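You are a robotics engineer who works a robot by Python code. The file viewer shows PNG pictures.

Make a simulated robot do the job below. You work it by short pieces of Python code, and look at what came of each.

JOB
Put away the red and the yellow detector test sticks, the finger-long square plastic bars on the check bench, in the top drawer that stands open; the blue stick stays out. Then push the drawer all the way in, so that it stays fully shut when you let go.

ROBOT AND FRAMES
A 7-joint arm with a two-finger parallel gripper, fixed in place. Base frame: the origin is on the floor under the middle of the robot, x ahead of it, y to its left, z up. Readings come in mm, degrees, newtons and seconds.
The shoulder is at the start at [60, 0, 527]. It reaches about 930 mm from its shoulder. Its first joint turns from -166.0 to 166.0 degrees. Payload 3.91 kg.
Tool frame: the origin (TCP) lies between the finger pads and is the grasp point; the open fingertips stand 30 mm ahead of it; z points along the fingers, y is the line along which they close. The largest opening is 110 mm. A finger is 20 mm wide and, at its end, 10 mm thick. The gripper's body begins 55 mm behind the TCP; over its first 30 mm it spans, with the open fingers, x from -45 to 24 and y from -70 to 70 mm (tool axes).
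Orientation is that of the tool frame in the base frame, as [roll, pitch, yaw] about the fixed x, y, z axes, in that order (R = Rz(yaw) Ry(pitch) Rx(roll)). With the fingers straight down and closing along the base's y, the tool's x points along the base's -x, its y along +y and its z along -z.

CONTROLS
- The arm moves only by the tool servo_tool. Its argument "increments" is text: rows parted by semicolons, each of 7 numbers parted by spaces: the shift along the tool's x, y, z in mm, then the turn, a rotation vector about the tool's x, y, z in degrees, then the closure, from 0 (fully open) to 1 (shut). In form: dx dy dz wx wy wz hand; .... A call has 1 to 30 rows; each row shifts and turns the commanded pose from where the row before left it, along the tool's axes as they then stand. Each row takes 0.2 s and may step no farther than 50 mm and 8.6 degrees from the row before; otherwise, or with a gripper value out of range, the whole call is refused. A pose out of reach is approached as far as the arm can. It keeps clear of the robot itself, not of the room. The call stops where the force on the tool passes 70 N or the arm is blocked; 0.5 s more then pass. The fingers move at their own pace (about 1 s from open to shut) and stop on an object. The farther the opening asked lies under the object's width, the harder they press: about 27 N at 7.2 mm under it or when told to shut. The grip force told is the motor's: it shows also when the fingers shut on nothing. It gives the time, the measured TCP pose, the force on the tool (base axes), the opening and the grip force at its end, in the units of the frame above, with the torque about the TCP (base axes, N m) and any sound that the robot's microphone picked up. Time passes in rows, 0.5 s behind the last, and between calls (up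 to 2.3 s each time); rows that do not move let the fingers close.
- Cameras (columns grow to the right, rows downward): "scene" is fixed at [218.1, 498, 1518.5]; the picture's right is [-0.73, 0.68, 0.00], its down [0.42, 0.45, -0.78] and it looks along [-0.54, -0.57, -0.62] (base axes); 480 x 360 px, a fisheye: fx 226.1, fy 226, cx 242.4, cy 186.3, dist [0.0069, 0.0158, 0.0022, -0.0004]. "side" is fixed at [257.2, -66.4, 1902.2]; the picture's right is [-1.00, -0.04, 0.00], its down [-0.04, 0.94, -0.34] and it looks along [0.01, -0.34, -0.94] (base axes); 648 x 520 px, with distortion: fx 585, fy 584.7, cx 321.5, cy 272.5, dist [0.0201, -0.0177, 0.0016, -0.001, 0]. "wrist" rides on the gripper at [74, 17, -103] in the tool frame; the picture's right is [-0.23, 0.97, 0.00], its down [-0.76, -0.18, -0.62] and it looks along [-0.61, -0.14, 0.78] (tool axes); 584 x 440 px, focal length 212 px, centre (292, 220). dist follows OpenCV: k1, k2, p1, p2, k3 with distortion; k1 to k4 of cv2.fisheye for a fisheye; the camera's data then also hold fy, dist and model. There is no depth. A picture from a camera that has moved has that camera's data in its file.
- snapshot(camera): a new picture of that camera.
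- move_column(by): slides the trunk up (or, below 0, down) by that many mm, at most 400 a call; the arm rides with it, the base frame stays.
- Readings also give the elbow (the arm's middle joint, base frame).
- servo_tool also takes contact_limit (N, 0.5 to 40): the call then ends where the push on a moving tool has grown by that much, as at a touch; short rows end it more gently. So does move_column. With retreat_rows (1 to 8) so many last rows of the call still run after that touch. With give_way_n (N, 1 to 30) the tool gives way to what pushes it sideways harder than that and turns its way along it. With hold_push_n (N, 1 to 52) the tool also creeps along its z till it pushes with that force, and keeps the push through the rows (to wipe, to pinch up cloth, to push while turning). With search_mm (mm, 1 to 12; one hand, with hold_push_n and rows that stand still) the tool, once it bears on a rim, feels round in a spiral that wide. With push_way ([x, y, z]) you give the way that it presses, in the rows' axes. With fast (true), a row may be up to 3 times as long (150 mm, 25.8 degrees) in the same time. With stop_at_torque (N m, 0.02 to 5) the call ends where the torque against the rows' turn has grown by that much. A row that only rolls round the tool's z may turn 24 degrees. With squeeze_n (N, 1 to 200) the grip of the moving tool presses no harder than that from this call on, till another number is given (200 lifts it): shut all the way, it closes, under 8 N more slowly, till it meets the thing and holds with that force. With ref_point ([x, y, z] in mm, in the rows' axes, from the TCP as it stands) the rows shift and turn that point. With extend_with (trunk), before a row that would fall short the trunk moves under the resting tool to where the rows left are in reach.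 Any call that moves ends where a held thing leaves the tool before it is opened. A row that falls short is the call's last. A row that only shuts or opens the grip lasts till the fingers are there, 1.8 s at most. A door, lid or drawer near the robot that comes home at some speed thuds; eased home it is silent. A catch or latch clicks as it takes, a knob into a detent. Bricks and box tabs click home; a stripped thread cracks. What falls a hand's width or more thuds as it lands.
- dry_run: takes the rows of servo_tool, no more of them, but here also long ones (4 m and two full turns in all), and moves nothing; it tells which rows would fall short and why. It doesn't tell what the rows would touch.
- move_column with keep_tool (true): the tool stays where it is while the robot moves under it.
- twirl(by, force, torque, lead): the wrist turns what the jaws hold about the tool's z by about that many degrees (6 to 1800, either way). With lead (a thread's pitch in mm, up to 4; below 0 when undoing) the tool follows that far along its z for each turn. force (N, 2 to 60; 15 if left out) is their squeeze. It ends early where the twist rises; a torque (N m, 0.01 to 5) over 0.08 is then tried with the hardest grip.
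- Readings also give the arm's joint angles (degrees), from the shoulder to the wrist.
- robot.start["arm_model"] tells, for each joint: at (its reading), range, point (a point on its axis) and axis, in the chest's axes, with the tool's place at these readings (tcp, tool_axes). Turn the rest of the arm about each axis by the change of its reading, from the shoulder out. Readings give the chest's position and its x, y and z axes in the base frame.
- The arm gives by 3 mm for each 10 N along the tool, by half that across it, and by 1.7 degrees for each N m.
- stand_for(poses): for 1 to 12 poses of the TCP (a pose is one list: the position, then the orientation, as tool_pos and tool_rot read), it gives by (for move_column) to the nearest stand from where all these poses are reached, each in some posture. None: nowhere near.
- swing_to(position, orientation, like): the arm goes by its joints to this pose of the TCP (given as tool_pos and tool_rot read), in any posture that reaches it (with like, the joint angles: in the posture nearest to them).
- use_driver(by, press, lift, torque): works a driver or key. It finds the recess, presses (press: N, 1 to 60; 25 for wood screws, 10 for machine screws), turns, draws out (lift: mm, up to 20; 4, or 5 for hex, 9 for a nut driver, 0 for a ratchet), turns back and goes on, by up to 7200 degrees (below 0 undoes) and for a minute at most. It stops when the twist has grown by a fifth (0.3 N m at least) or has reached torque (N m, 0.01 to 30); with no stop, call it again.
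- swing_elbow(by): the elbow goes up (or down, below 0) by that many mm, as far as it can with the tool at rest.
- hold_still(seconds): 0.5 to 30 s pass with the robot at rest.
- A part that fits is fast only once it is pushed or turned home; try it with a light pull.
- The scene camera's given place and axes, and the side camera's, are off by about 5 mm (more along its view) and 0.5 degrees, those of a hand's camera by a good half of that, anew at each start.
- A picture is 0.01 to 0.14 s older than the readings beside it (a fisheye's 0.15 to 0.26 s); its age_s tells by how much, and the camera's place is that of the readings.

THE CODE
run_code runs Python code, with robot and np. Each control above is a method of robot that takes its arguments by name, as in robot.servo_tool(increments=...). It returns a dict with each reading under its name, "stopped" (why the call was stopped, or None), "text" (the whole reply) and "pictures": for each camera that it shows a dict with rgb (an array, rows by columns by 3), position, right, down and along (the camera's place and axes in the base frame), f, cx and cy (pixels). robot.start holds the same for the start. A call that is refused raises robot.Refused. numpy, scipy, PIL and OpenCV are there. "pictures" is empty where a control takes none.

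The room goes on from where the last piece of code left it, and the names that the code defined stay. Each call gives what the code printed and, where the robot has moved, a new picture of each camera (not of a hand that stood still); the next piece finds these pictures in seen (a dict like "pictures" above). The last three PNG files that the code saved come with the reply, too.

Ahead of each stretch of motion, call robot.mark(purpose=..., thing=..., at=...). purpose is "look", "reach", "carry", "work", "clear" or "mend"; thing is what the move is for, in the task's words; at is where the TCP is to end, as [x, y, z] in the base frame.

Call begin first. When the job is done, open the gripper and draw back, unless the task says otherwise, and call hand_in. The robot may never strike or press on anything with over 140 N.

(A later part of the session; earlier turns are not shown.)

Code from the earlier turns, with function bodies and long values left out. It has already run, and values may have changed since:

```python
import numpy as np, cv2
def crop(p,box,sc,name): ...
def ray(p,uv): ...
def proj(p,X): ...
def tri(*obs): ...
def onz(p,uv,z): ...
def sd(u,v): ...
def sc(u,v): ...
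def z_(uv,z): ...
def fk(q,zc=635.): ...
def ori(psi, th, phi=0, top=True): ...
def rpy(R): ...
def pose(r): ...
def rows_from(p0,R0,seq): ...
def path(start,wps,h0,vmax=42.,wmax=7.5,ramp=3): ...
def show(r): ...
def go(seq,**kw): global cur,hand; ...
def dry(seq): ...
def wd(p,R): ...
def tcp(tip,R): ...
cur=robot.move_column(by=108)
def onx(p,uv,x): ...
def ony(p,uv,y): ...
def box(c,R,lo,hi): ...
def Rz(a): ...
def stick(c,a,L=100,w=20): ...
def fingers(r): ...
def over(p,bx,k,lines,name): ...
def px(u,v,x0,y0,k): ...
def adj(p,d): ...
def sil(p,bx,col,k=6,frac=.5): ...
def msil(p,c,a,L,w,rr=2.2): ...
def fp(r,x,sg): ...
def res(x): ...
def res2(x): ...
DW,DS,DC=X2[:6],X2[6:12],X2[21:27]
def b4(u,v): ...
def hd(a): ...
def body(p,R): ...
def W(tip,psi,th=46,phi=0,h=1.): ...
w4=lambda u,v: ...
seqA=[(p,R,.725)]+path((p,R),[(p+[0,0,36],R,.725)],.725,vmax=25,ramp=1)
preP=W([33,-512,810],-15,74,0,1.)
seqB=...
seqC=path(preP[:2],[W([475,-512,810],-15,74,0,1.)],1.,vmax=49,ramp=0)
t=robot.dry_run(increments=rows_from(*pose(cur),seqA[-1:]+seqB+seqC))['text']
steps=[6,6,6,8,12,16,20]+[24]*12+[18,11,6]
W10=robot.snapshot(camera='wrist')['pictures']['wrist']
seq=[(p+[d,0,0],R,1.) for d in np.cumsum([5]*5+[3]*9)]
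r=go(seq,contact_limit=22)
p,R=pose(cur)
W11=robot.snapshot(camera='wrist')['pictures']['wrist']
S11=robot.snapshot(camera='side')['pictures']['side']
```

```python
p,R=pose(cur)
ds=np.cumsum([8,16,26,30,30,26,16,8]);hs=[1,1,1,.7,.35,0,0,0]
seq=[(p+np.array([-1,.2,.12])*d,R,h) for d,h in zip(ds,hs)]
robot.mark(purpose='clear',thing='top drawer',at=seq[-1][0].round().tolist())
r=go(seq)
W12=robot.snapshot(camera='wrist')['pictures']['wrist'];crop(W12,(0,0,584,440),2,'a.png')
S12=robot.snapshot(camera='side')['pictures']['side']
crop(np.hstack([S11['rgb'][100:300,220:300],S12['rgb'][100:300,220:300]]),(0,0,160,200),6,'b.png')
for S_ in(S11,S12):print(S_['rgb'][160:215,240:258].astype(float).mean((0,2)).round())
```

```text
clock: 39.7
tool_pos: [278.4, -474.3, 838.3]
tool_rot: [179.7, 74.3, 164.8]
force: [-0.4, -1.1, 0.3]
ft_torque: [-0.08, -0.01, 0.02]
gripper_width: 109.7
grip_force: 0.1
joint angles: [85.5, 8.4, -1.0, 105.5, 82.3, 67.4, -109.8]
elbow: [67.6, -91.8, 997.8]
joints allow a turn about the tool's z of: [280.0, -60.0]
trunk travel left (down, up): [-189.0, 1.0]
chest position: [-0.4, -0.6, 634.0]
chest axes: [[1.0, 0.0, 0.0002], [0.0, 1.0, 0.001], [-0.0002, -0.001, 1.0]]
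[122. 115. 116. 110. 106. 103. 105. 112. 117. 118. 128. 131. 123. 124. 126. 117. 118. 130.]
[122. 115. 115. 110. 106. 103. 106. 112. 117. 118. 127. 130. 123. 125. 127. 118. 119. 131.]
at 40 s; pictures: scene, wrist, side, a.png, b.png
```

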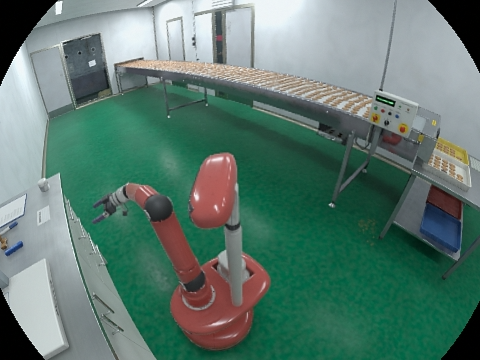

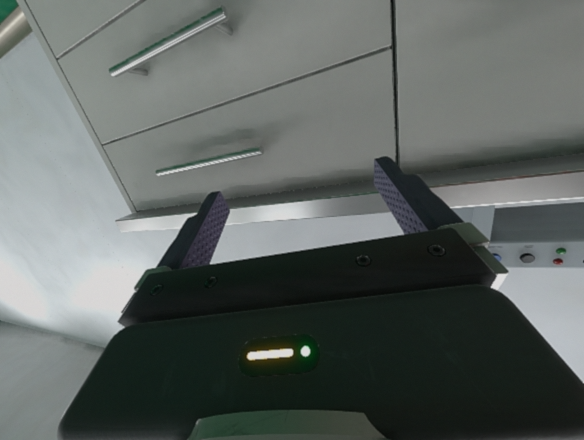

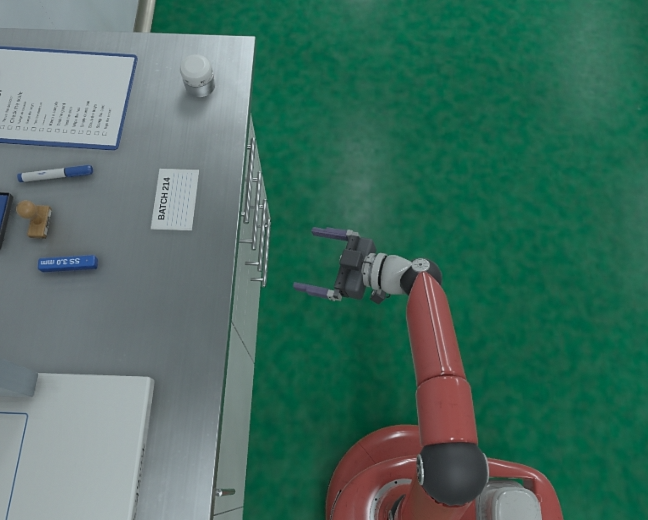

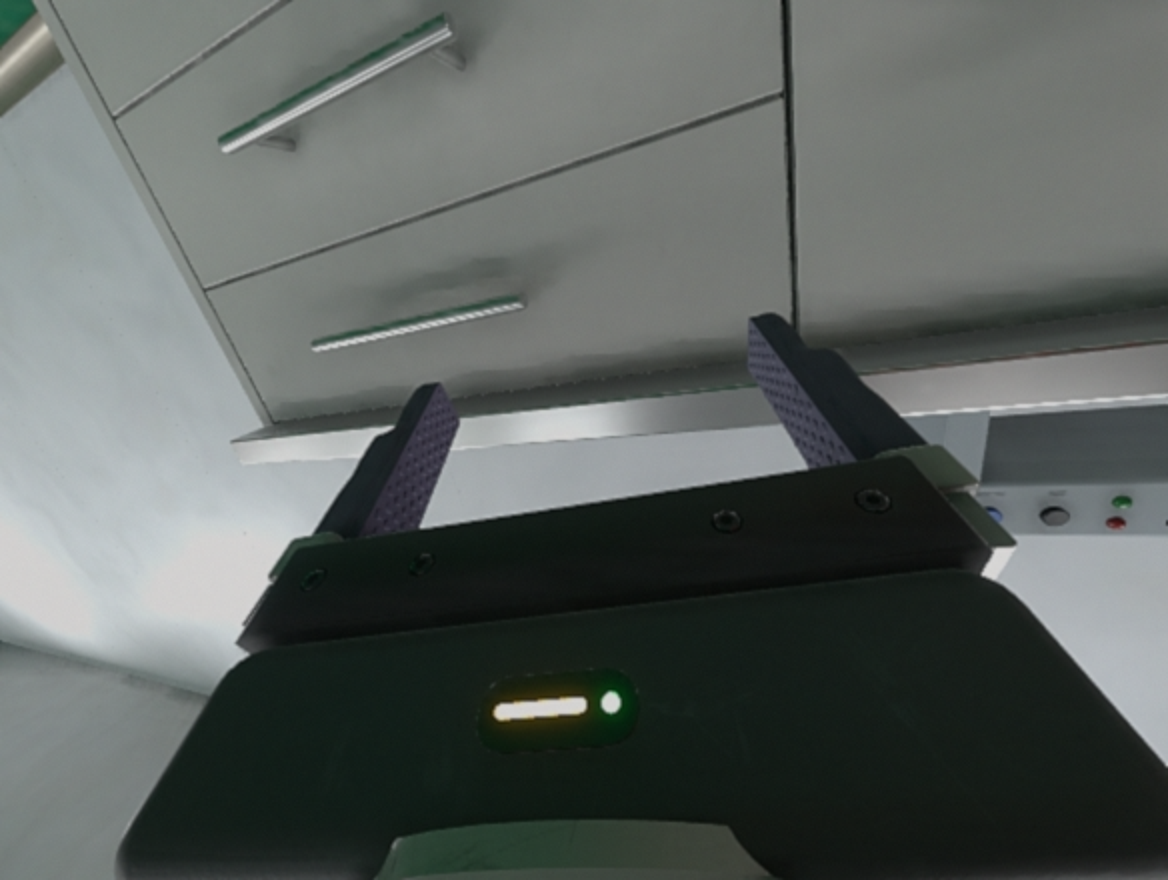

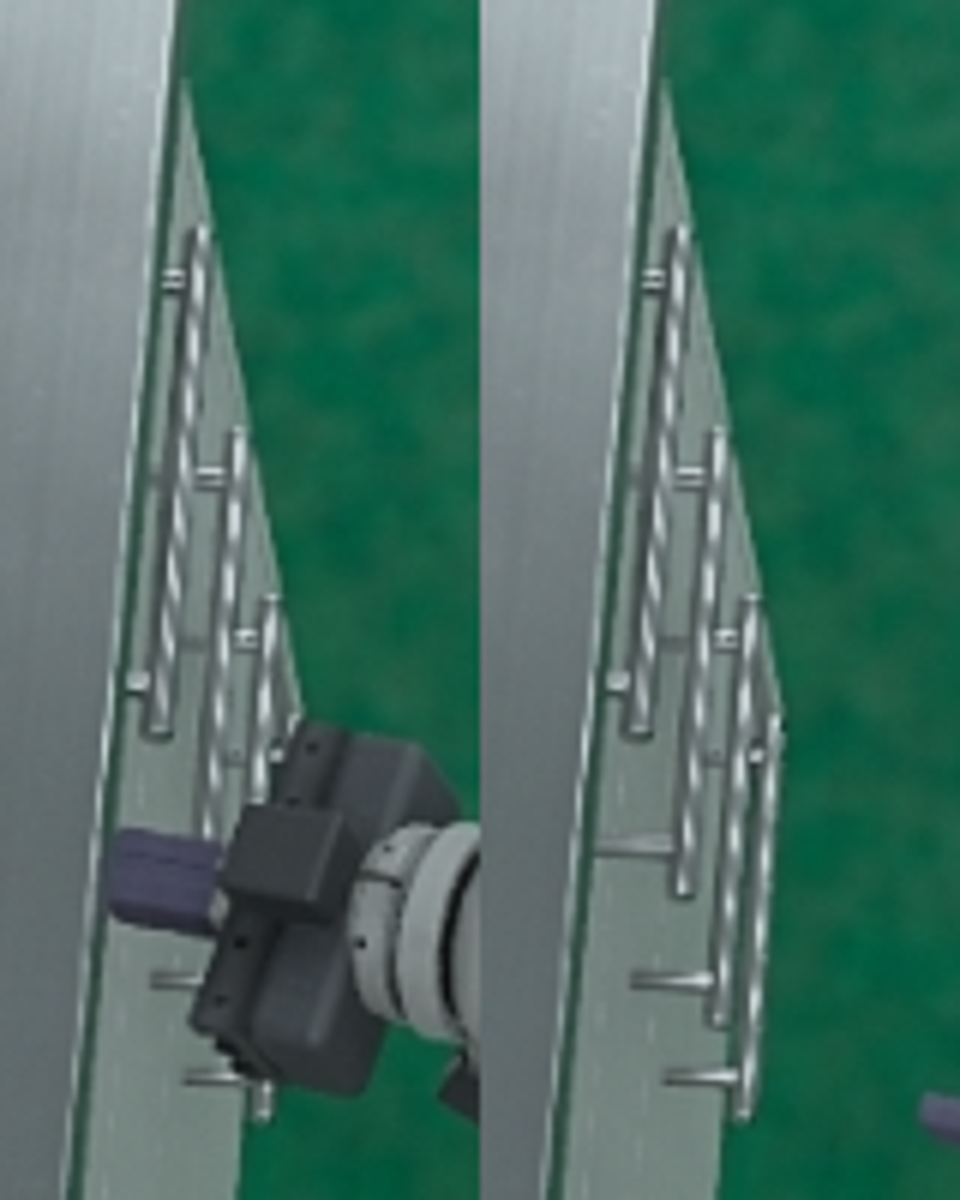

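Request:
hand_in()

```text
Handed in.
```

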